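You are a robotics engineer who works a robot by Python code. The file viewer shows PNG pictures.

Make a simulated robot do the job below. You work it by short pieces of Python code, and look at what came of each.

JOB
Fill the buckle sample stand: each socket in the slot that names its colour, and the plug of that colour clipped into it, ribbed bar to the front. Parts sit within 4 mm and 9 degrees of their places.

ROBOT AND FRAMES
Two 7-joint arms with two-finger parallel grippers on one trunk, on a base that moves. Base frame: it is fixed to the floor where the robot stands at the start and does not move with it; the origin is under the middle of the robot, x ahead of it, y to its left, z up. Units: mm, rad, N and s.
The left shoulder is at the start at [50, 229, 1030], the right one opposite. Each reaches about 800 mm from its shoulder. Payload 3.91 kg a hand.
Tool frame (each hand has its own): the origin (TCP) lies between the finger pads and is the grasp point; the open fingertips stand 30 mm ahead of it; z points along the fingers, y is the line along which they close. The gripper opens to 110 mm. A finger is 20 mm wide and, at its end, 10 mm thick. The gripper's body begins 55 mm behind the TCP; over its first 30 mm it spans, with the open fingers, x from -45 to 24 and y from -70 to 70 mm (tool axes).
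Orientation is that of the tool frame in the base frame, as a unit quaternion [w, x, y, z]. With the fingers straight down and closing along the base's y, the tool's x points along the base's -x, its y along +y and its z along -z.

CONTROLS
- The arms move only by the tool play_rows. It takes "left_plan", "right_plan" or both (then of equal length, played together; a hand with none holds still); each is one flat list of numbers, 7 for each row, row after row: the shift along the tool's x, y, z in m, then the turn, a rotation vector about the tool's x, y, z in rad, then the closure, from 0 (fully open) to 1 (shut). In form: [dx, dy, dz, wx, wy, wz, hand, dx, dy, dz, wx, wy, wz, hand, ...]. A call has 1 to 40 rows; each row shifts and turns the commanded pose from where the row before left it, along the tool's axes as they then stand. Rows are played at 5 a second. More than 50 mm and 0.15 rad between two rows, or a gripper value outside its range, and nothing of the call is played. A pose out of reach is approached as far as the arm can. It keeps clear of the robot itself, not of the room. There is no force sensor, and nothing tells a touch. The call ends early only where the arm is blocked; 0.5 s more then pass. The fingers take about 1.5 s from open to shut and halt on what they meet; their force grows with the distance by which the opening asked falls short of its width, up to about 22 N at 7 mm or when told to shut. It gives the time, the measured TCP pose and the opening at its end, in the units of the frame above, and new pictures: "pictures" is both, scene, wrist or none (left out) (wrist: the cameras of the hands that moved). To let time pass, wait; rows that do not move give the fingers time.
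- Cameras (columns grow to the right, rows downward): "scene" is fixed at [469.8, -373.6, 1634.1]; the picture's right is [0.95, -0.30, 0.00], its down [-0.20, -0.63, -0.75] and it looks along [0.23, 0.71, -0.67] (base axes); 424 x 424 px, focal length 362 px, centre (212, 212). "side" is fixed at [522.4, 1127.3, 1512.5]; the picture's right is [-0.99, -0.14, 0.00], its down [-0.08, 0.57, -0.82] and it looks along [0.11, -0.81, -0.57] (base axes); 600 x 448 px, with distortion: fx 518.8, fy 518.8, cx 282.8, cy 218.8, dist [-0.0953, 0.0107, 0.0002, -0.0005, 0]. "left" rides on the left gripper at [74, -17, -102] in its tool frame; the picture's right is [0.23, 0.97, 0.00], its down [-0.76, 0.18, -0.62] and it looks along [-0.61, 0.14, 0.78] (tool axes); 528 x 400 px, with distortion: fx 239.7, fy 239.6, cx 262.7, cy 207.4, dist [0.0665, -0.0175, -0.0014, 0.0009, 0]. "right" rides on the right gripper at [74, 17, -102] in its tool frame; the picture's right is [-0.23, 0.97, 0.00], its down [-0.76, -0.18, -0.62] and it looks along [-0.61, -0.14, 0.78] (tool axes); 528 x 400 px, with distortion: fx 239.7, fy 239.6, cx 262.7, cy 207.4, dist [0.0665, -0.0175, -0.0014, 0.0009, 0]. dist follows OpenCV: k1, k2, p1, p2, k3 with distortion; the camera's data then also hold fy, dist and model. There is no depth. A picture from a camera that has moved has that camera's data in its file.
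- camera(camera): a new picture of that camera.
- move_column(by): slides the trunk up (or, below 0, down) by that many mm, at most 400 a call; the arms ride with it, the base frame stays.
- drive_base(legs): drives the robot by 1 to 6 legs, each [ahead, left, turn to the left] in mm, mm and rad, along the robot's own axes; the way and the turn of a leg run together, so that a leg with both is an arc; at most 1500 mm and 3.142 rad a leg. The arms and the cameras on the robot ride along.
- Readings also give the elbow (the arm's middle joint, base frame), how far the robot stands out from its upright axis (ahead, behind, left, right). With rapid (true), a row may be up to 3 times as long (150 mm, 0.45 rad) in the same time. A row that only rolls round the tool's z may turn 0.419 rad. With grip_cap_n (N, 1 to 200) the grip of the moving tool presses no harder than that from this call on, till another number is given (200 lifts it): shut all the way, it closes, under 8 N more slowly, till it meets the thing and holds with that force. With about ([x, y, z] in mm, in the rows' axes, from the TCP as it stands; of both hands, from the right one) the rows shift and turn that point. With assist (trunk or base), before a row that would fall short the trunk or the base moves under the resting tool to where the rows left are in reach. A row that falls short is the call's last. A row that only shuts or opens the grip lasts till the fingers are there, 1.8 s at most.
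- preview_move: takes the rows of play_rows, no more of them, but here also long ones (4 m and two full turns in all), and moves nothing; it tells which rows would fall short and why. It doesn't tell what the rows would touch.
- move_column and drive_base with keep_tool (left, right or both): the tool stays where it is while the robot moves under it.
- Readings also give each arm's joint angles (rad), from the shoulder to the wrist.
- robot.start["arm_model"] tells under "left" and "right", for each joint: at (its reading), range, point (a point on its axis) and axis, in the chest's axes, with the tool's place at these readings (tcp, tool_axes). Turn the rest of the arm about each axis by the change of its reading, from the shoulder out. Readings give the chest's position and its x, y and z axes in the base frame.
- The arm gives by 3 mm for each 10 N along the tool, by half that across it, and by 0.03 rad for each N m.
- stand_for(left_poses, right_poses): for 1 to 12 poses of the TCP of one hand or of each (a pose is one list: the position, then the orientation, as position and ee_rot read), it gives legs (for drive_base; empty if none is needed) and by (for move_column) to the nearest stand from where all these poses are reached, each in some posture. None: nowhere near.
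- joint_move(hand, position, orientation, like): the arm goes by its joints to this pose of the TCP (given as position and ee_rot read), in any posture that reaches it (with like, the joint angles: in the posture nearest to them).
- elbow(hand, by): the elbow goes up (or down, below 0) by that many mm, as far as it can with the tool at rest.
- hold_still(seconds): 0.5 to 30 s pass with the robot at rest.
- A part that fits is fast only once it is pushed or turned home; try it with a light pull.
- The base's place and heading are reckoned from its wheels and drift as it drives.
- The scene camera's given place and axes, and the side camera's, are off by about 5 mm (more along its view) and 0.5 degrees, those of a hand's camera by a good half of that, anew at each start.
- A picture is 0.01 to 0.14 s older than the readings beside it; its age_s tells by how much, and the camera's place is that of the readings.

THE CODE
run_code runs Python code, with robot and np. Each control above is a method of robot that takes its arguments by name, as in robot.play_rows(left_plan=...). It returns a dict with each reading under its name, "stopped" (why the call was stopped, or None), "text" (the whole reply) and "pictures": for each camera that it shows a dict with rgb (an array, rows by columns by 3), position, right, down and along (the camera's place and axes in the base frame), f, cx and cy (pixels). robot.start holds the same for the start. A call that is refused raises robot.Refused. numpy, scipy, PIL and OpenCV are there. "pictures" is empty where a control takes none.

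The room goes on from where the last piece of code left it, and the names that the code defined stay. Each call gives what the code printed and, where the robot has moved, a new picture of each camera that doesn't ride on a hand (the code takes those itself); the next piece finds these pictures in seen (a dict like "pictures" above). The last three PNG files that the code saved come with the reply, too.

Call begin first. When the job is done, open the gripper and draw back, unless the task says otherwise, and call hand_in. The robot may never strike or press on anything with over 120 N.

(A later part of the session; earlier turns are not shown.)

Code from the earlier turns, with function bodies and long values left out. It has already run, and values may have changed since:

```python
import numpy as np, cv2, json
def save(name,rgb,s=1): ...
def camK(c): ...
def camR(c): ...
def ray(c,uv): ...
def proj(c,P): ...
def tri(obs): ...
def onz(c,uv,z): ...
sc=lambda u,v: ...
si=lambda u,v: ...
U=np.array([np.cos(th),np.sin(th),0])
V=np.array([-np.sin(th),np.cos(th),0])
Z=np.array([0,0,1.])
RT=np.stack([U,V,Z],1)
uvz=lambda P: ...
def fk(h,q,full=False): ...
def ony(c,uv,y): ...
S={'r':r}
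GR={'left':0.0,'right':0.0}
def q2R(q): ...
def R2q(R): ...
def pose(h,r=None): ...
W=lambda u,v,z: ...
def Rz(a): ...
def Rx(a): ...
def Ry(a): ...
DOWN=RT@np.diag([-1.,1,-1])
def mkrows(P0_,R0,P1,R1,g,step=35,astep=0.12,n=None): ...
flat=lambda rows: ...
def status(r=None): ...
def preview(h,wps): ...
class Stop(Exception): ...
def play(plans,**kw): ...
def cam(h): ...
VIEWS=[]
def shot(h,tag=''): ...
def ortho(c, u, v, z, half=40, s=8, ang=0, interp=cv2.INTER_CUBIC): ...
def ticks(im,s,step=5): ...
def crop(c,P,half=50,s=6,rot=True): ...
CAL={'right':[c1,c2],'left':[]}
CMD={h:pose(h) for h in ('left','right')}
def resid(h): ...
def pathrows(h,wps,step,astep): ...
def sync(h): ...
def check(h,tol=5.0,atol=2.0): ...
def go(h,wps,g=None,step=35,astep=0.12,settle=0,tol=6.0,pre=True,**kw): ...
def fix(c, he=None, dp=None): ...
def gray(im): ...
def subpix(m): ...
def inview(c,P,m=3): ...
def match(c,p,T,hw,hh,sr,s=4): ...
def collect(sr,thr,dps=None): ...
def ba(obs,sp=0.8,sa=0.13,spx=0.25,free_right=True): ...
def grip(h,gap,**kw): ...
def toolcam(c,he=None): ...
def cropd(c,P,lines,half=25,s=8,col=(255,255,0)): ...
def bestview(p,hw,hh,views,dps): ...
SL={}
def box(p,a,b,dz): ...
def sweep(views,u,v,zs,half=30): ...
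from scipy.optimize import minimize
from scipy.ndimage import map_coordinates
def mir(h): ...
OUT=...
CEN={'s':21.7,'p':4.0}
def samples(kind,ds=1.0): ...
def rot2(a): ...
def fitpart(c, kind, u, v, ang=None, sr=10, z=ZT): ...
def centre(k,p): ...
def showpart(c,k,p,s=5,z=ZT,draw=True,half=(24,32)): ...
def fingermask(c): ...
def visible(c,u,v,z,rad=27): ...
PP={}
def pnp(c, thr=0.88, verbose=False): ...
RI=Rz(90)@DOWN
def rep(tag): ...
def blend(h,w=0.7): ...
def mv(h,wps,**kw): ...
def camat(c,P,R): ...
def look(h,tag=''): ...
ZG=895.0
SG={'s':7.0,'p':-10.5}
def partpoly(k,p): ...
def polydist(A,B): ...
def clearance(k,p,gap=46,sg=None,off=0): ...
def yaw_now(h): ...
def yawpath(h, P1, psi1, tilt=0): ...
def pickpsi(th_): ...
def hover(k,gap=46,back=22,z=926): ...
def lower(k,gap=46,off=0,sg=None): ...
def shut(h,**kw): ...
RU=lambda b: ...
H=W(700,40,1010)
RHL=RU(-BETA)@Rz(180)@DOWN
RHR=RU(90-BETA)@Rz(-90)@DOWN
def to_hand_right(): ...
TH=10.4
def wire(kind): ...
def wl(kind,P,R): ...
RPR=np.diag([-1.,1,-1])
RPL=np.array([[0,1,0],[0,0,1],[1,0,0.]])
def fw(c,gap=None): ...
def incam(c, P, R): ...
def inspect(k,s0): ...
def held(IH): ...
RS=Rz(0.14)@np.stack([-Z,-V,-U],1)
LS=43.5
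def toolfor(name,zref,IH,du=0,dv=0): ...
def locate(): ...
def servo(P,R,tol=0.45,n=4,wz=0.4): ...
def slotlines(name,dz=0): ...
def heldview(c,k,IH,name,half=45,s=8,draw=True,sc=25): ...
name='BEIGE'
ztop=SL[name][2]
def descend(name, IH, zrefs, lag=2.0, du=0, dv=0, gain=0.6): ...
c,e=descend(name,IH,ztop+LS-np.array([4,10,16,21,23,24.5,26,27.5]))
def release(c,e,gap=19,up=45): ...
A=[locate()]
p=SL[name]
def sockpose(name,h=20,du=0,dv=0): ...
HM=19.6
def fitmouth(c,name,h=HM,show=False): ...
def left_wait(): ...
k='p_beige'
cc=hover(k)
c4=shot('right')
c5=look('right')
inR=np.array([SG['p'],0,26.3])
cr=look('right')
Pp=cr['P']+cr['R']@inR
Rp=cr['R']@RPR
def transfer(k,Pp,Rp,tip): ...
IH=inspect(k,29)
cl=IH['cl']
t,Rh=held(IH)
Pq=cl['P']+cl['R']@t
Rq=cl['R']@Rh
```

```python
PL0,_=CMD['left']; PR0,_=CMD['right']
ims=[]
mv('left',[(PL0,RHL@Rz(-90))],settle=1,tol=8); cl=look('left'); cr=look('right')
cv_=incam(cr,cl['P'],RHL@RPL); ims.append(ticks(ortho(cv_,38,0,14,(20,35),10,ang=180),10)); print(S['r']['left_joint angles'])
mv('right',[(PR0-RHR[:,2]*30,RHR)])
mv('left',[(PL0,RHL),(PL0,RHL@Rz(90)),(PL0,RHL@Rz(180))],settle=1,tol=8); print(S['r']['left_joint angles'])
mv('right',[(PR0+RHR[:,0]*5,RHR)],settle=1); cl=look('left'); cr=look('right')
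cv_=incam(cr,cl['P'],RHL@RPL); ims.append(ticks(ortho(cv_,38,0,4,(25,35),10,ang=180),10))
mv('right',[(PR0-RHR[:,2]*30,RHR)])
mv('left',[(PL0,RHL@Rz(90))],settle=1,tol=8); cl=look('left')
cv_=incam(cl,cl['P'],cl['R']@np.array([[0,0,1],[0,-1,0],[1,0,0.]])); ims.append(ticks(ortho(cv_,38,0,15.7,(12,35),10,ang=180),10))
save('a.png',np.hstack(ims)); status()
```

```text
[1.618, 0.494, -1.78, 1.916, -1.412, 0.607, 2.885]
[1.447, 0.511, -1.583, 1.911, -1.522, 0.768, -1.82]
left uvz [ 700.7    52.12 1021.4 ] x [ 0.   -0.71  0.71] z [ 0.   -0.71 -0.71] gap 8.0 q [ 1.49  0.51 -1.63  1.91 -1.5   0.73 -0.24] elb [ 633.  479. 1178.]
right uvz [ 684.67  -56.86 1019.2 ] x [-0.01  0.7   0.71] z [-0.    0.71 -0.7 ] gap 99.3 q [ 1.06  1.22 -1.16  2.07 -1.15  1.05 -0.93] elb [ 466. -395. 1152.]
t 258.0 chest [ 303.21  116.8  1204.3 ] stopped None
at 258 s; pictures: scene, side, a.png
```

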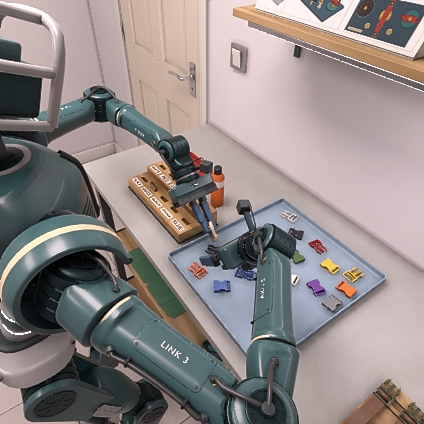

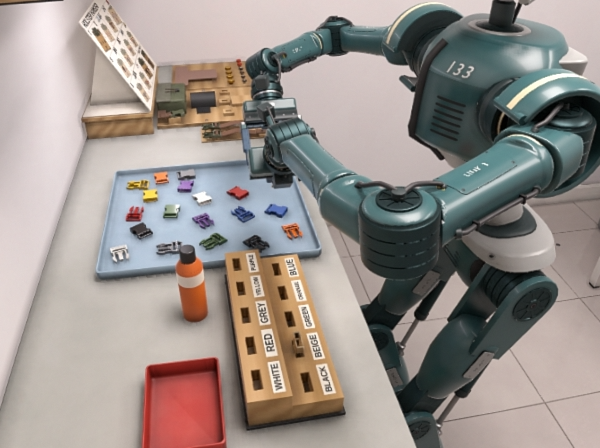

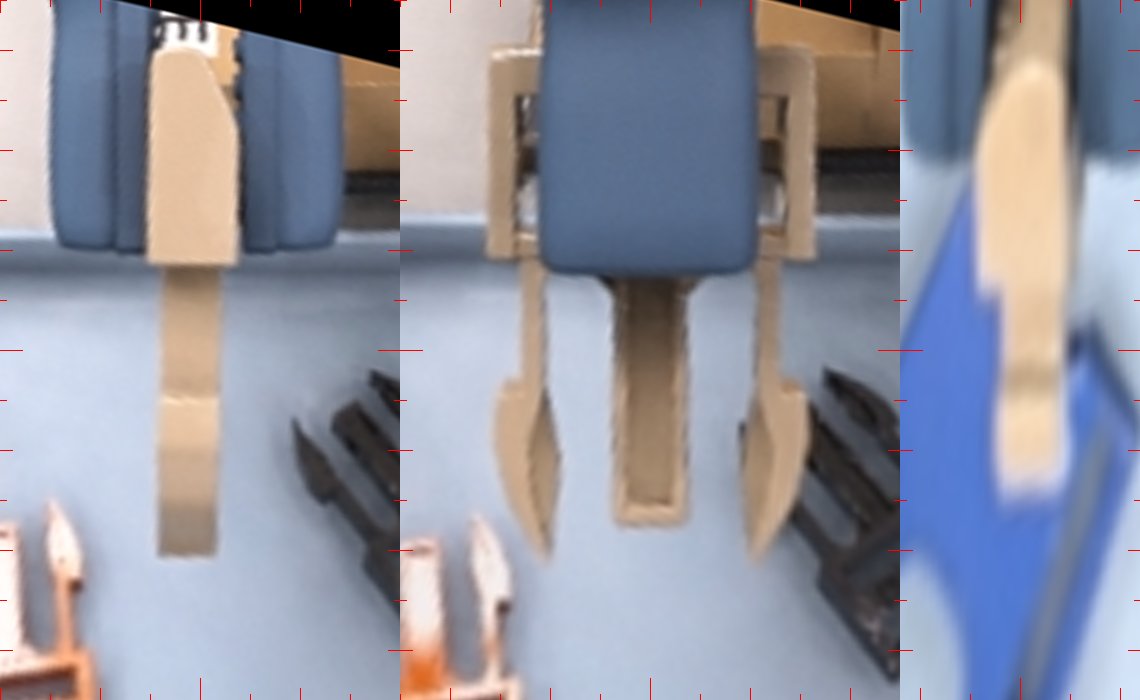

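```python
HM=19.8; LP=30.6
def fingercentre(im,s=8):
    f=im.astype(np.float32)+8; ch=np.dstack([np.log(f[...,0]/f[...,1])*3,np.log(f[...,2]/f[...,1])*3,np.log(f.mean(2))*0.8])
    ch=cv2.GaussianBlur(ch,(0,0),1.5)[22*s:37*s]; ref=np.median(ch[:,(24-6)*s:(24+6)*s],axis=1,keepdims=True)
    F=np.exp(-((ch-ref)**2).sum(2)/(2*0.33**2)).mean(0); w=(np.arange(len(F))+.5)/s-24; d=np.gradient(F)
    best=max((np.interp(c0-hw,w,d)-np.interp(c0+hw,w,d),c0,hw) for c0 in np.arange(-3.5,3.5,.05) for hw in np.arange(9.9,10.65,.1))
    return best[1],best[2]
def inspect(k,s0,cl=None,cr=None):
    if cl is None: cl=look('left'); cr=look('right')
    cv_=incam(cr,cl['P'],cl['R']@RPL); zf=5.2 if k[0]=='s' else 3.2
    q,sc_=fitpart(cv_,k[0],s0+CEN[k[0]],0,ang=0,sr=5,z=zf)
    im=ortho(cv_,20,0,12,(24,32),8,ang=180); b=cv2.GaussianBlur(im.astype(np.float32),(0,0),2)
    c0,hw=fingercentre(im)
    p=np.linalg.norm(np.gradient(b,axis=0),axis=2)[:,int((24+c0-6)*8):int((24+c0+6)*8)].mean(1); s_=(np.arange(len(p))+.5)/8-12; m=(s_>25)&(s_<32); se=s_[m][p[m].argmax()]
    a=(q[2]+180)%360-180
    print(k,'in hand: s %.1f w %.2f ang %.2f score %.1f | finger c %.2f hw %.2f end %.1f'%(q[0],q[1]-c0,a,sc_,c0,hw,se))
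    im=showpart(cv_,k,q,6,z=zf)
    for x in(c0-hw,c0+hw): xx=int((24+x*1.06-q[1])*6); cv2.line(im,(xx,70),(xx,120),(255,255,0),1)
    return dict(s=q[0],w=q[1]-c0,a=a,se=se,img=im,cl=cl,cr=cr,n=0.,t=0.)
I2=inspect(k,29,IH['cl'],IH['cr']); IH=I2; IH['s']+=2.0; IH['n']=-0.35; IH['t']=0.7
def held(IH):
    return RPL@np.array([IH['s'],IH['w'],IH.get('n',0)]), RPL@Rz(IH['a'])@Ry(IH.get('t',0))
t,Rh=held(IH); print('tip in tool',t+Rh@[LP,0,0])
def wire(kind):
    Ls=[]
    if kind=='s':
        o=np.array(OUT['s'][0])
        for n in(1,-1): Ls.append(np.c_[o,np.where(o[:,0]>40,n*2.5,n*TH/2)])
        Ls+=[np.array([(0,w,TH/2),(0,w,-TH/2)]) for w in(16.2,-16.2)]
    else:
        Ls.append(np.array([(0,16.2,4.45),(0,16.2,-4.45),(-21.8,15.7,-4.45),(-21.8,15.7,0),(-14,16.2,4.45),(0,16.2,4.45)]))
        for n in(3,-3): Ls.append(np.array([(0,13.2,n),(13.3,13.2,n),(13.3,15.7,n),(18,15.6,n),(24,13.6,n),(30.6,10.3,n)]))
    return Ls
def mouthlines(name,m):
    Pp,Rp=sockpose(name,HM,m[0],m[1]); return [np.array([(0,13.7,3.65),(0,13.7,-3.65),(0,-13.7,-3.65),(0,-13.7,3.65),(0,13.7,3.65)])@Rp.T+Pp]
def plugview(c,IH,name,m,half=28,s=10,draw=True):
    t,Rh=held(IH); Pp=c['P']+c['R']@t; Rp=c['R']@Rh
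    return cropd(c,Pp+Rp@[12,14,0],wl('p',Pp,Rp)+mouthlines(name,m) if draw else [],half,s)[::-1,::-1]
mv('right',[(CMD['right'][0]-V*40,RHR)])
P,R=toolfor(name,ztop+LP+50,IH,0,30)
mv('left',[(W(700,150,1080),RU(-20)@RI),(np.r_[P[:2],1060],R),(P,R)],tol=8,settle=1)
c=locate(); CMD['left']=(c['P'],c['R']); m,sc_,mi=fitmouth(c,name,HM); print('mouth',m,sc_)
P,R=toolfor(name,ztop+HM+LP+15,IH,m[0],m[1]); go('left',[(np.r_[P[:2],CMD['left'][0][2]],R),(P,R)],step=15,settle=1); c=servo(P,R,tol=0.8,n=2)
P,R=toolfor(name,ztop+HM+LP+2.5,IH,m[0],m[1]); go('left',[(P,R)],step=8,settle=1); c=servo(P,R,tol=0.25,n=6,wz=0.2)
save('a.png',np.hstack([plugview(c,IH,name,m),plugview(c,IH,name,m,draw=False)])); save('b.png',mi); save('c.png',IH['img'])
```

```text
p_beige in hand: s 28.1 w 0.01 ang -0.32 score 6.4 | finger c -0.45 hw 10.00 end 28.2
tip in tool [-0.16 -0.72 60.75]
mouth [-0.42  0.28 -0.09] 2.067007541656494
  servo 1 err [ 1.26 -0.69 -0.65] 0.12 n 8 rms 0.030
  servo 2 err [ 0.08 -0.17  0.37] 0.39 n 7 rms 0.040
at 266 s; pictures: scene, side, a.png, b.png, c.png
```

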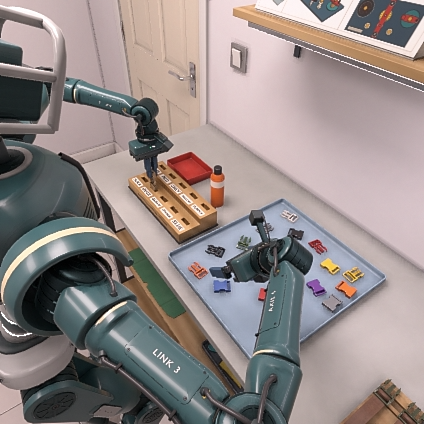

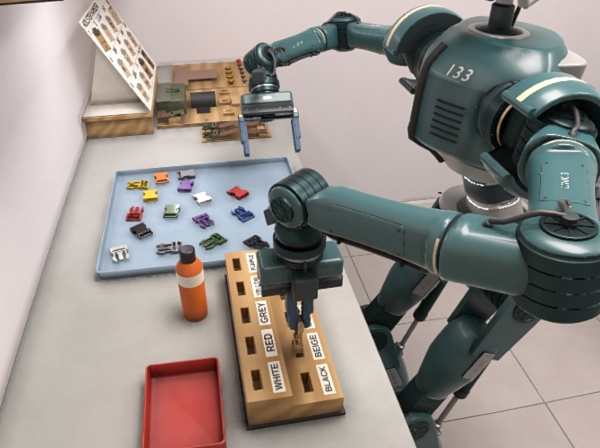

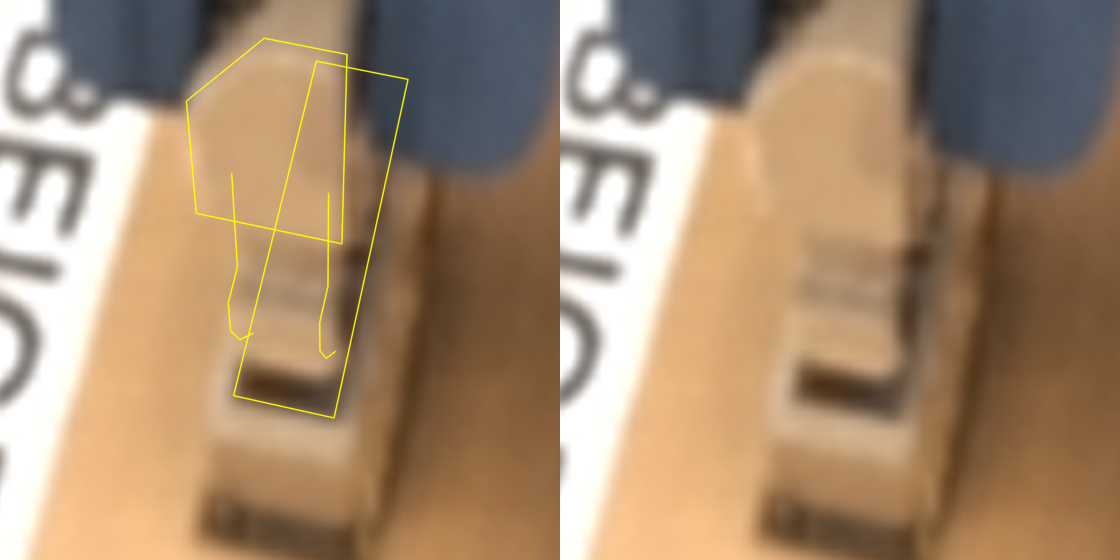

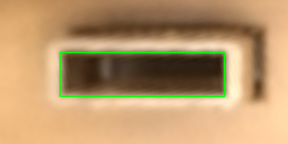

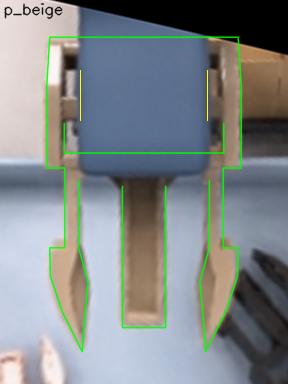

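```python
IH['s']+=1.8
zr0=ztop+HM+LP
c,e=descend(name,IH,zr0-np.array([1,3,5,7]),lag=1.8,du=m[0],dv=m[1])
save('a.png',np.hstack([plugview(c,IH,name,m),plugview(c,IH,name,m,draw=False)]))
```

```text
aim 49.4 err [-0.04  0.57  0.39] tilt [ 0.02 -0.38 -0.02] gap 8.0 7
  aim 47.4 err [-0.08  0.37  0.31] tilt [ 0.07 -0.41  0.02] gap 8.0 7
  aim 45.4 err [ 0.21 -0.44 -0.51] tilt [ 0.03 -0.39  0.01] gap 8.0 8
  aim 43.4 err [-0.62  0.03  0.48] tilt [-0.07 -0.47 -0.02] gap 8.0 7
at 268 s; pictures: scene, side, a.png
```

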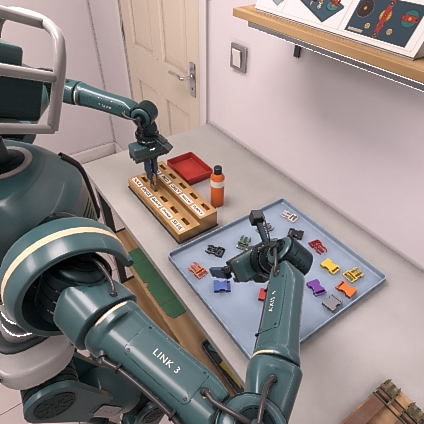

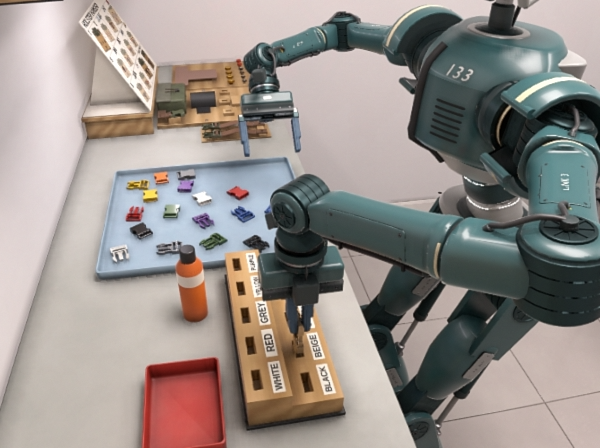

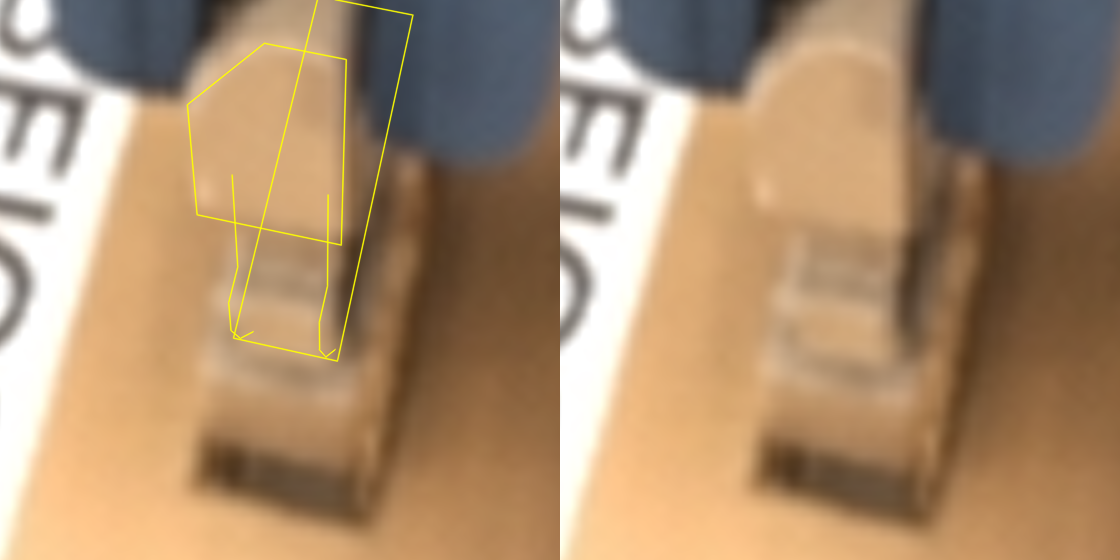

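```python
c,e=descend(name,IH,zr0-np.array([10,13,16,19,22,25,27.5,29.5]),lag=5.5,du=m[0],dv=m[1])
save('a.png',np.hstack([plugview(c,IH,name,m),plugview(c,IH,name,m,draw=False)]))
```

```text
aim 40.4 err [0.38 0.87 0.75] tilt [-0.01 -0.33  0.02] gap 8.0 7
  aim 37.4 err [ 0.62 -0.02  1.21] tilt [ 0.03 -0.51  0.05] gap 8.0 7
  aim 34.4 err [ 0.32 -0.53  0.41] tilt [ 0.08 -0.33  0.09] gap 8.0 6
  aim 31.4 err [-0.43 -0.16  1.23] tilt [-0.01 -0.44  0.04] gap 8.0 6
  aim 28.4 err [-0.9  -0.49  0.55] tilt [ 0.09 -0.41  0.05] gap 8.0 6
  aim 25.4 err [ 0.25 -0.15  1.4 ] tilt [-0.04 -0.43  0.01] gap 8.0 6
  aim 22.9 err [ 0.04 -0.2   0.83] tilt [-0.   -0.41  0.03] gap 8.0 6
  aim 20.9 err [0.33 0.15 1.  ] tilt [-0.08 -0.36 -0.02] gap 8.0 6
at 273 s; pictures: scene, side, a.png
```

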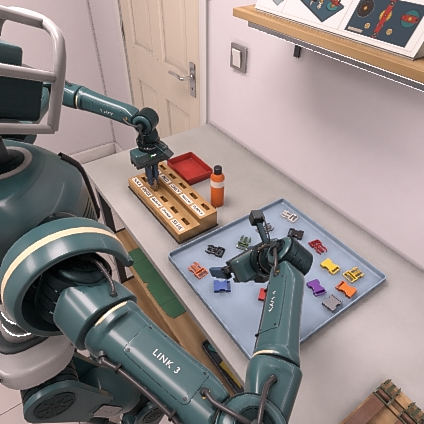

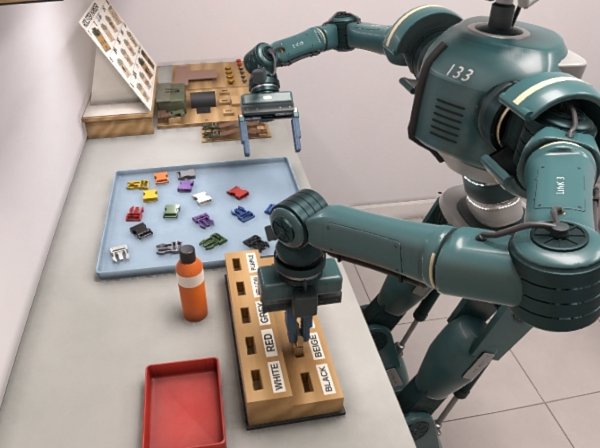

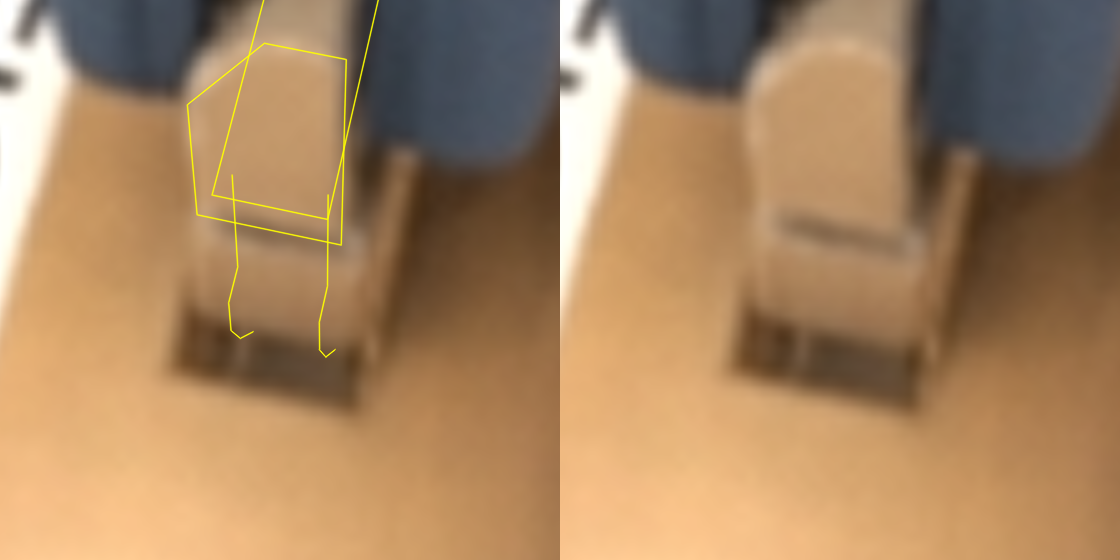

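```python
cb=c
c,e=descend(name,IH,zr0-np.array([31,32.5,34,35.5]),lag=4.0,du=m[0],dv=m[1])
save('a.png',np.hstack([plugview(cb,IH,name,m,draw=False),plugview(c,IH,name,m,draw=False)]))
```

```text
aim 19.4 err [0.25 0.04 1.73] tilt [-0.03 -0.41  0.03] gap 8.0 6
  aim 17.9 err [-0.24 -0.1   1.47] tilt [-0.02 -0.31  0.02] gap 8.0 6
  aim 16.4 err [-0.29 -0.05  2.98] tilt [-0.04 -0.33 -0.02] gap 8.0 6
  aim 14.9 err [-0.13 -0.04  4.45] tilt [-0.04 -0.34 -0.01] gap 8.0 6
at 275 s; pictures: scene, side, a.png
```

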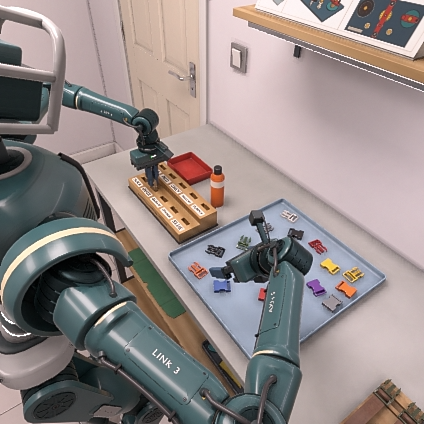

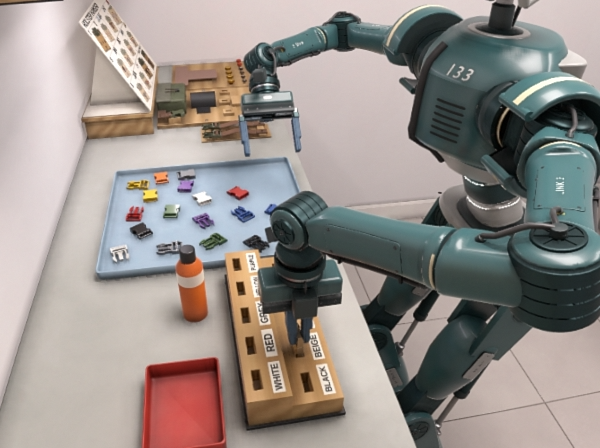

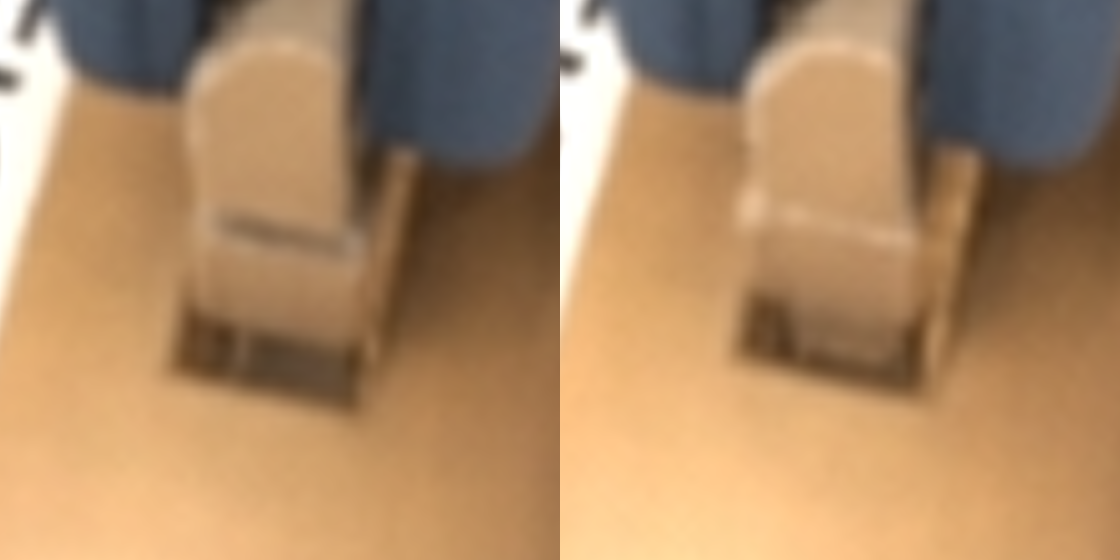

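```python
release(c,e,gap=20,up=50); del PP['p_beige']
def frontview(c,name,s=8,du=-5.2,back=False):
    p=SL[name]; Rf=np.stack([Z,V,-U],1) if not back else np.stack([Z,-V,U],1)
    return ortho(incam(c,W(p[0]+(-du if back else du),p[1],p[2]+20),Rf),0,0,0,(24,28),s)
p=SL[name]
mv('left',yawpath('left',W(p[0]-40,p[1],1020),0),g=0.1,tol=8)
mv('left',[(W(p[0]-50,p[1]-15,p[2]+75),DOWN@Ry(-25))],settle=1,tol=8); cf=locate(); print(RT.T@cf['R'][:,2],cf['n'])
mv('left',[(W(p[0]-30,p[1],1030),DOWN)],tol=8)
mv('left',yawpath('left',W(p[0]+20,p[1]+15,1020),180),tol=8)
mv('left',[(W(p[0]+25,p[1]+15,1005),Rz(180)@DOWN@Ry(-10))],settle=1,tol=8); cb=locate()
save('a.png',np.hstack([frontview(cf,name,10),frontview(cb,name,10,back=True)])); save('b.png',cf['rgb'][:260][::-1,::-1],2.5)
```

```text
[ 0.43 -0.   -0.9 ] 8
at 290 s; pictures: scene, side, a.png, b.png
```

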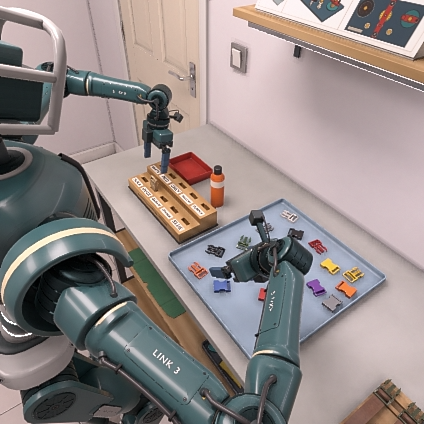

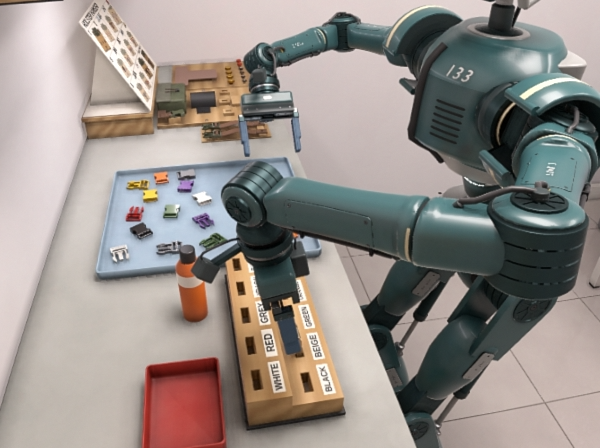

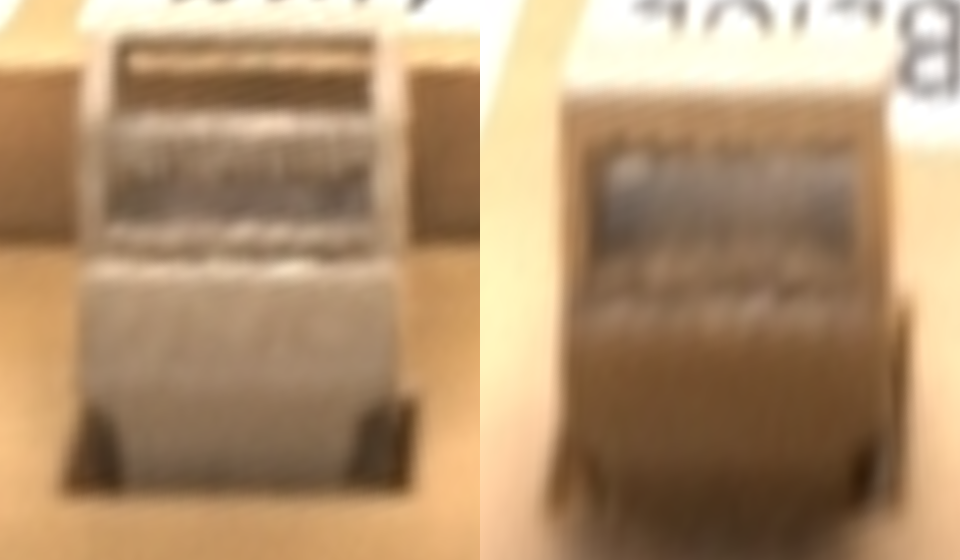

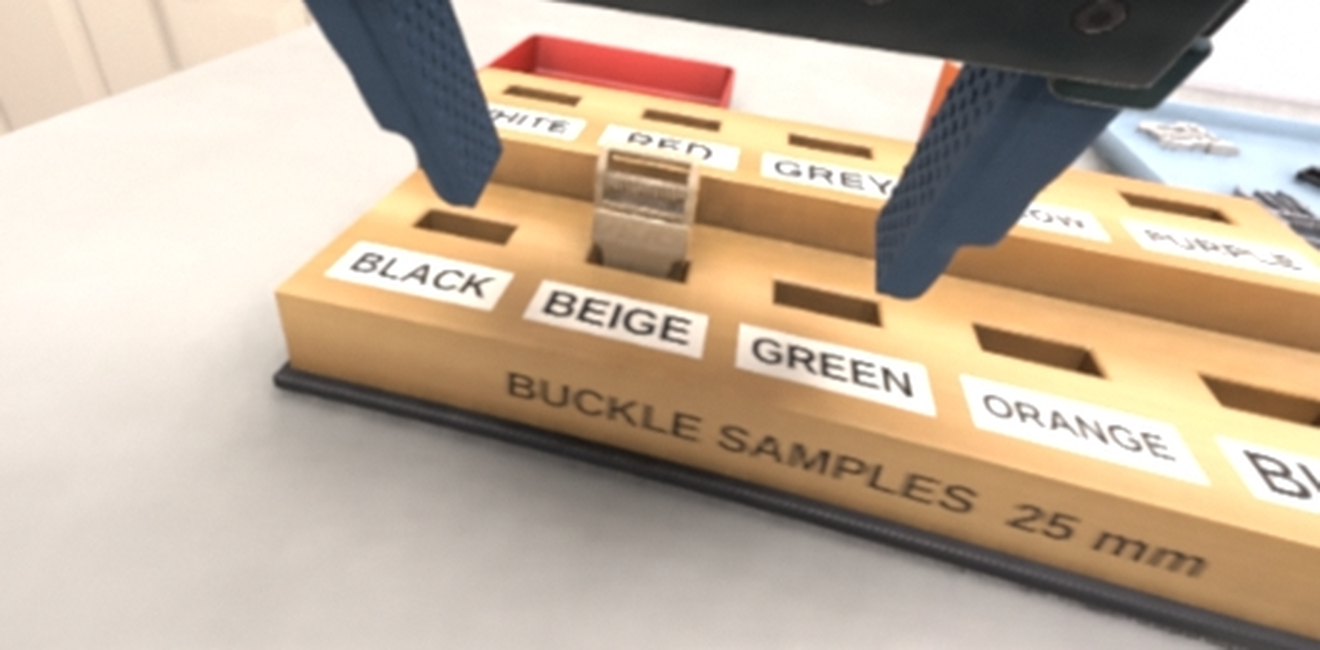

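```python
def fit384(im): return cv2.resize(im,(int(im.shape[1]*384/im.shape[0]),384),interpolation=cv2.INTER_CUBIC)
PICS=[]
def flush(name='a.png'):
    if PICS: save(name,np.hstack([fit384(i) for i in PICS])); PICS.clear()
def pick(k,gap=46,off=0):
    old=PP[k].copy(); cc=hover(k,gap); PICS.append(showpart(cc,k,PP[k],6))
    if np.linalg.norm(centre(k,old)-centre(k,PP[k]))>6: raise Stop('fit jumped')
    if clearance(k,PP[k],gap,off=off)[0]<2.5: raise Stop('no room')
    lower(k,gap,off); z=pose('right')[0][2]; g=shut('right'); print('gap',g,'z',z)
    if not 31<g<34.5: raise Stop('right grip odd')
    go('right',[(CMD['right'][0]+[0,0,8],CMD['right'][1])]); mv('right',[(CMD['right'][0]+[0,0,60],CMD['right'][1])],step=25)
    if not 31<S['r']['right_finger_gap']<34.5: raise Stop('lost')
def handover(k):
    to_hand_right()
    inR=np.array([SG[k[0]],0,25.2 if k[0]=='s' else 26.2]); top=0 if k[0]=='s' else -22
    cr=look('right'); Pp=cr['P']+cr['R']@inR; Rp=cr['R']@RPR; Pp=Pp+Rp@[2,0,0]
    mv('left',[(Pp+Rp@[-30+top-60,0,0],RHL),(Pp+Rp@[-30+top-10,0,0],RHL)],g=1-30/110,settle=1,tol=8); cl=look('left')
    tip=11.5 if k[0]=='s' else -1.0
    transfer(k,Pp,Rp,tip)
    IH=inspect(k,30-tip-2); PICS.append(IH['img'])
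    IH['s']=IH['s']+3.8-0.6*np.clip(IH['se']-28.3,-2.5,2.5)
    if k[0]=='p': IH['n']=-0.35; IH['t']=0.7
    if abs(IH['w'])>3.5 or abs(IH['a'])>4: raise Stop('odd hold')
    del PP[k]; return IH
def carry(P,R):
    mv('right',[(CMD['right'][0]-V*70+Z*5,RHR)])
    mv('left',[(W(700,140,1085),RU(-20)@Rz(150)@DOWN),(np.r_[P[:2],1075],R),(P,R)],tol=8,settle=1)
def seat(name,IH):
    ztop=SL[name][2]
    P,R=toolfor(name,ztop+LS+18,IH); carry(P,R); servo(P,R,tol=0.9,n=2)
    P,R=toolfor(name,ztop+LS+3,IH); go('left',[(P,R)],step=8,settle=1); c=servo(P,R,tol=0.6)
    c,e=descend(name,IH,ztop+LS-np.array([2,7,13,19,22.5,24,25.5,27,28.5]),lag=1.8)
    t,Rh=held(IH); h=(c['P']+c['R']@t)[2]-ztop; print(name,'mouth height at contact %.1f'%h)
    if not 17<h<22.5: PICS.append(heldview(c,'s',IH,name)); raise Stop('not seated')
    release(c,e,up=45); grip('left',45); c=locate(); m,sc_,mi=fitmouth(c,name,HM); print('mouth',m,round(sc_,2))
    Pp,Rp=sockpose(name,HM); PICS.append(cropd(c,Pp+Rp@[5,0,0],mouthlines(name,m),32,6)[::-1,::-1]); MOUTH[name]=m
MOUTH={}
def do_socket(col,**kw):
    global IH
    k='s_'+col; pick(k,**kw); IH=handover(k); seat(col.upper(),IH); left_wait(); right_home()
def right_home(): mv('right',[(W(740,-110,1000),Rz(-90)@DOWN)],tol=8)
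left_wait(); right_home()
try: do_socket('blue')
finally: flush()
```

```text
s_blue fit [664.57 -32.36 326.31] was [665.02 -32.73 326.35] 6.6 clear (40.8, 'p_blue')
gap 32.7 z 895.1
left gap 10.2
left gap after 10.2
s_blue in hand: s 16.2 w 0.12 ang 0.05 score 6.6 | finger c -0.10 hw 10.30 end 29.3
  servo 1 err [-0.12 -0.21  0.08] 0.18 n 4 rms 0.048
  servo 0 err [ 0.23 -0.13 -1.4 ] 0.18 n 4 rms 0.048
  aim 41.5 err [-0.58 -0.43 -0.88] tilt [0.56 0.15 0.06] gap 10.2 4
  aim 36.5 err [-0.67 -0.55  0.13] tilt [0.54 0.21 0.06] gap 10.2 4
  aim 30.5 err [-0.02  0.25  1.45] tilt [ 0.25 -0.04  0.08] gap 10.2 4
  aim 24.5 err [0.02 0.38 0.35] tilt [0.15 0.03 0.01] gap 10.2 3
  aim 21.0 err [-0.25  0.37  0.65] tilt [ 0.18 -0.2   0.03] gap 10.2 3
  aim 19.5 err [-0.15  0.18  0.66] tilt [ 0.36 -0.1   0.04] gap 10.2 3
  aim 18.0 err [-0.19  0.25  1.96] tilt [ 0.3  -0.14  0.04] gap 10.2 3
BLUE mouth height at contact 20.0
mouth [-0.57  0.81  0.63] 1.52
at 334 s; pictures: scene, side, a.png
```

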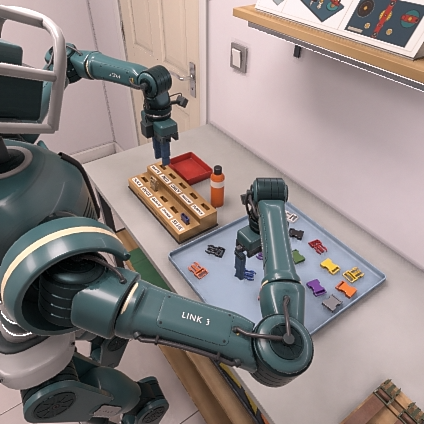

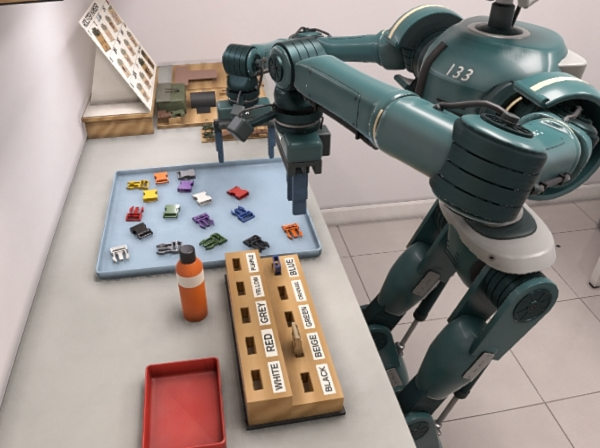

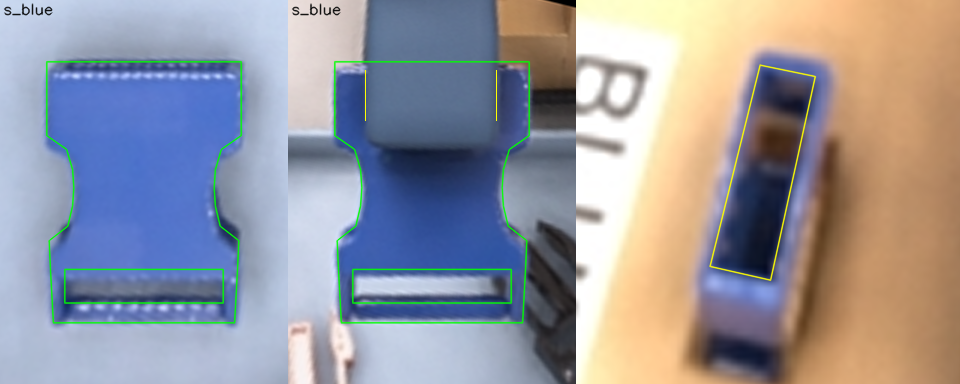

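```python
VERB=False
def descend(name,IH,zrefs,lag=2.0,du=0,dv=0,gain=0.6):
    out=[]
    for zr in zrefs:
        P,R=toolfor(name,zr,IH,du,dv)
        go('left',[(P,R)],step=6,settle=1,tol=14); c=locate(); e=uvz(c['P']-P); out.append('%.0f:(%.1f %.1f %.1f)'%(zr-SL[name][2],*e))
        CMD['left']=(P+gain*W(e[0],e[1],0),R)
        if e[2]>lag: break
    print('  ',' '.join(out),'n',c['n']); return c,e
def seat(name,IH):
    ztop=SL[name][2]
    P,R=toolfor(name,ztop+LS+18,IH); carry(P,R); servo(P,R,tol=0.9,n=2)
    P,R=toolfor(name,ztop+LS+3,IH); go('left',[(P,R)],step=8,settle=1); c=servo(P,R,tol=0.6,wz=0.7)
    c,e=descend(name,IH,ztop+LS-np.array([2,7,13,19,22.5,24,25.5,27,28.5]),lag=2.4)
    t,Rh=held(IH); h=(c['P']+c['R']@t)[2]-ztop; print(name,'mouth height at contact %.1f'%h)
    if not 17<h<22.5: PICS.append(heldview(c,'s',IH,name)); raise Stop('not seated')
    release(c,e,up=45); grip('left',45); c=locate(); m,sc_,mi=fitmouth(c,name,HM); print('mouth',m,round(sc_,2))
    Pp,Rp=sockpose(name,HM); PICS.append(cropd(c,Pp+Rp@[5,0,0],mouthlines(name,m),32,6)[::-1,::-1]); MOUTH[name]=m
try:
    do_socket('red'); flush('a.png'); do_socket('white')
finally: flush('b.png')
```

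```text
s_red fit [ 745.86 -117.19  308.55] was [ 749.02 -118.04  306.95] 7.6 clear (16.9, 'p_blue')
gap 32.5 z 893.8
left gap 10.5
left gap after 10.4
s_red in hand: s 13.9 w -0.45 ang -0.25 score 6.8 | finger c -0.55 hw 9.90 end 28.9
  servo 1 err [-0.5  -0.82  1.3 ] 0.15 n 9 rms 0.023
  servo 1 err [-0.56 -0.07  0.58] 0.36 n 8 rms 0.020
   42:(-0.5 -0.1 -0.6) 36:(-0.5 -0.1 0.2) 30:(0.7 0.2 0.5) 24:(-0.2 0.6 2.3) 21:(-0.1 -0.6 1.2) 20:(-0.1 -0.3 1.7) 18:(-0.1 -0.0 2.6) n 7
RED mouth height at contact 20.6
mouth [-0.22  0.27 -0.52] 1.18
s_white fit [ 838.47 -107.48  291.68] was [ 838.46 -107.07  292.1 ] 7.4 clear (23.1, 's_green')
gap 32.4 z 895.7
left gap 10.5
left gap after 10.5
s_white in hand: s 12.1 w 0.11 ang -0.83 score 6.0 | finger c -0.55 hw 10.10 end 27.8
  servo 1 err [-0.61 -0.04  0.46] 0.24 n 7 rms 0.031
  servo 2 err [ 0.24 -0.44 -0.45] 0.25 n 7 rms 0.035
   42:(-1.2 0.3 0.1) 36:(0.4 0.5 -0.2) 30:(0.3 0.5 1.7) 24:(0.8 0.0 1.5) 21:(0.9 -0.0 1.0) 20:(0.5 -0.1 1.8) 18:(-0.3 0.0 2.1) 16:(-0.3 -0.0 3.5) n 5
WHITE mouth height at contact 20.0
mouth [-0.12  0.11  0.25] 1.62
at 414 s; pictures: scene, side, a.png, b.png
```

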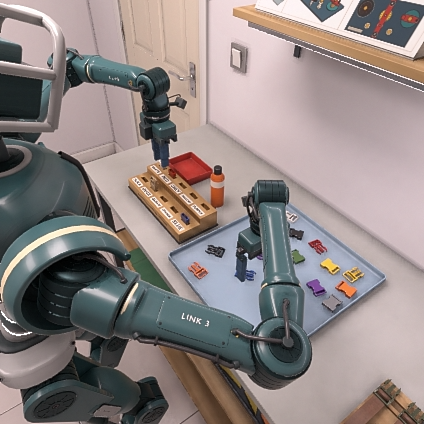

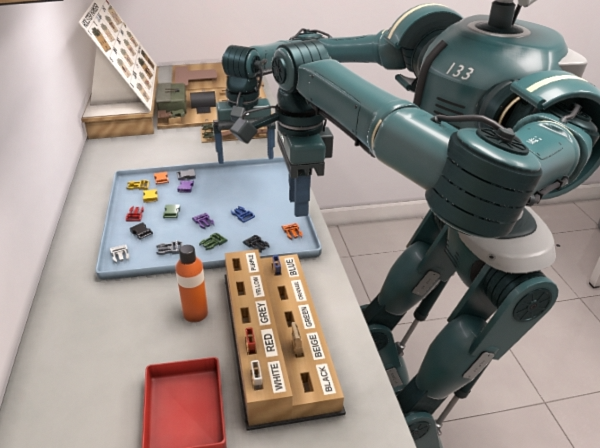

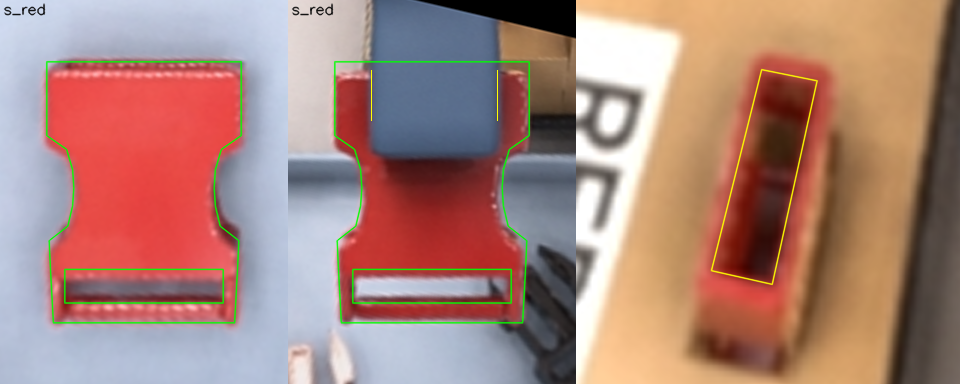

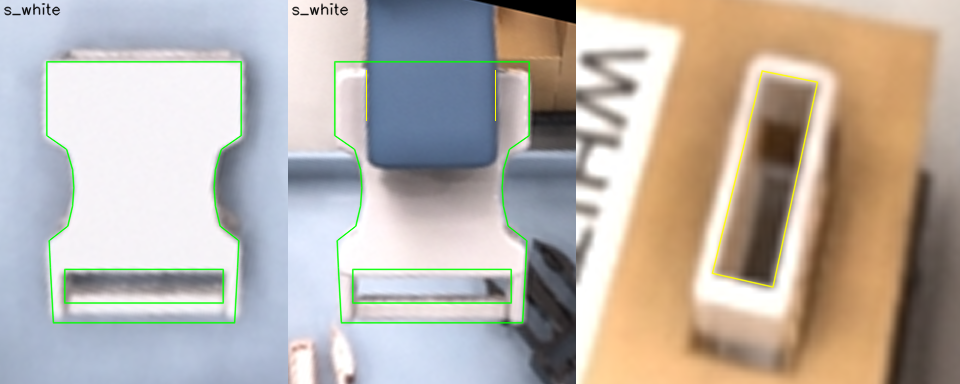

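```python
def inright(c,k):
    t=toolcam(c); cv_=incam(t,np.zeros(3),RPR)
    zf=-(26.0-5.2) if k[0]=='s' else -(27.0-4.0)
    q,sc_=fitpart(cv_,k[0],-SG[k[0]]+CEN[k[0]],0,ang=0,sr=4,z=zf); return q,showpart(cv_,k,q,6,z=zf)
hs=[c for c in VIEWS if c['h']=='right' and 31<c['gap']<34 and np.linalg.norm(c['tcp']-(H-RHR[:,2]*26.5))<6]
for c,k in zip(hs,['s_beige','s_beige','p_beige','s_blue','s_red','s_white']):
    q,im=inright(c,k); print(k,q,'tcp',RPR.T@RHR.T@(c['tcp']-H)); PICS.append(im)
PICS[:]=PICS[1:]; flush('a.png')
def circ(u,v,z,r): return [W(u+r*np.cos(a),v+r*np.sin(a),z) for a in np.linspace(0,2*np.pi,25)]
B=[circ(876.4,237,1004,11.5),circ(876.4,237,975,21),circ(876.4,237,860,21)]
cs=[fix(CAL['left_old'][9])]+[c for c in [fix(x) for x in VIEWS if x['h']=='left'] if inview(c,W(876,237,1004),15) and not fingermask(c)[tuple(np.round(proj(c,W(876,237,1004))).astype(int)[::-1])]]
print(len(cs)); save('b.png',np.hstack([cropd(c,W(876,237,985),B,45,5)[::-1,::-1] for c in (cs[0],cs[len(cs)//2],cs[-1])]))
```

```text
s_beige [-7.79  0.06  0.26] tcp [ 0.69 -1.25 26.99]
s_beige [-7.77  0.03  0.25] tcp [ 1.01 -1.06 26.75]
p_beige [  9.77   0.17 359.97] tcp [ 0.45 -0.14 27.89]
s_blue [ -7.08   0.14 359.19] tcp [ 1.5  -0.74 25.82]
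s_red [-11.56  -0.05   0.22] tcp [ 0.19  0.24 25.65]
s_white [-9.44 -0.31  0.19] tcp [ 0.22  1.03 28.08]
1
at 414 s; pictures: a.png, b.png
```

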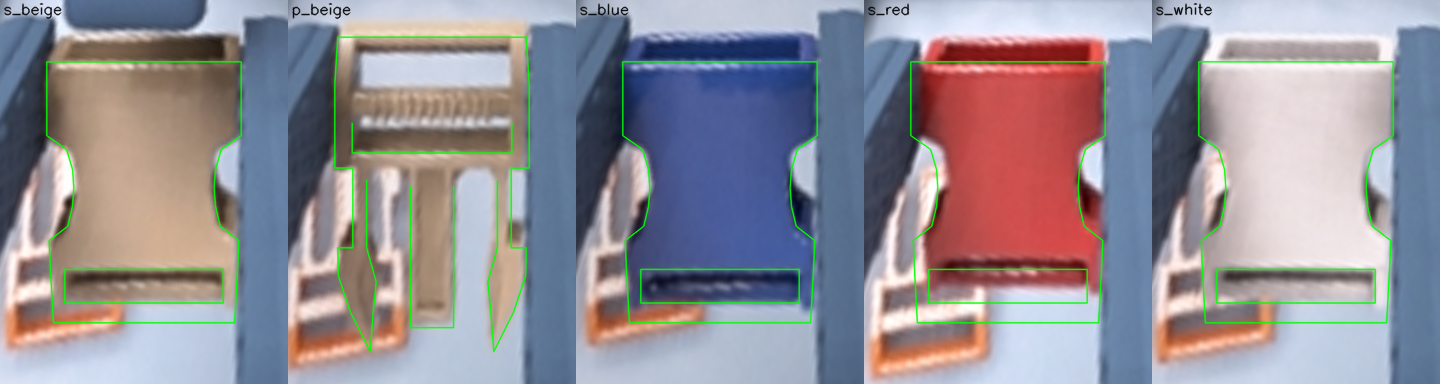

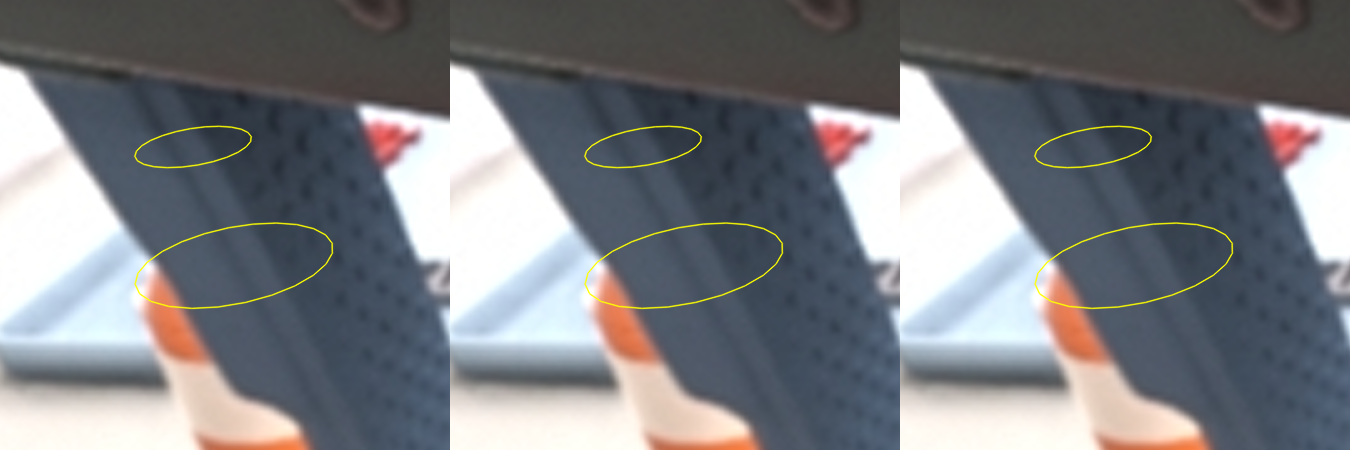

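```python
cs=[]
mv('left',yawpath('left',W(820,330,1130),265),g=0.9,tol=8,settle=2); cs.append(look('left'))
mv('left',yawpath('left',W(790,240,1130),0),g=0.0,tol=8,settle=4); cs.append(look('left'))
save('b.png',np.hstack([cropd(c,W(876,237,985),B,45,6)[::-1,::-1] for c in cs]))
left_wait()
def handover(k):
    to_hand_right()
    cr=look('right'); q,im=inright(cr,k); PICS.append(im)
    s0=q[0]+0.8; print('in right',q)
    if abs(s0+SG[k[0]])>4.5: raise Stop('odd right hold')
    inR=np.array([-s0,0,25.2 if k[0]=='s' else 26.2]); top=0 if k[0]=='s' else -22
    Pp=cr['P']+cr['R']@inR; Rp=cr['R']@RPR; Pp=Pp+Rp@[2,0,0]
    mv('left',[(Pp+Rp@[-30+top-60,0,0],RHL),(Pp+Rp@[-30+top-10,0,0],RHL)],g=1-30/110,settle=1,tol=8); cl=look('left')
    tip=10.5 if k[0]=='s' else -1.0
    transfer(k,Pp,Rp,tip)
    IH=inspect(k,30-tip-2); PICS.append(IH['img'])
    IH['s']=IH['s']+3.8-0.6*np.clip(IH['se']-28.3,-2.5,2.5)
    if k[0]=='p': IH['n']=-0.35; IH['t']=0.7
    if abs(IH['w'])>3.5 or abs(IH['a'])>4: raise Stop('odd hold')
    del PP[k]; return IH
def lower(k,gap=46,off=0,sg=None):
    p=PP[k]; sg=SG[k[0]] if sg is None else sg; g=p[:2]+rot2(p[2])@[sg,off]; R=Rz(p[2])@DOWN
    GR['right']=1-gap/110
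    mv('right',[(W(g[0],g[1],912),R)],settle=4); cc=look('right')
    q,sc_=fitpart(cc,k[0],*centre(k,p),ang=p[2],sr=4); d=q[:2]-p[:2]; print('  second look',d@rot2(p[2]),round(sc_,1))
    if np.linalg.norm(d)<4.5: g=g+0.7*d
    go('right',[(W(g[0],g[1],ZG+4),R)],step=8); blend('right',0.4); go('right',[(W(g[0],g[1],ZG),R)],settle=1)
    return cc
```

```text
at 432 s; pictures: scene, side, b.png
```

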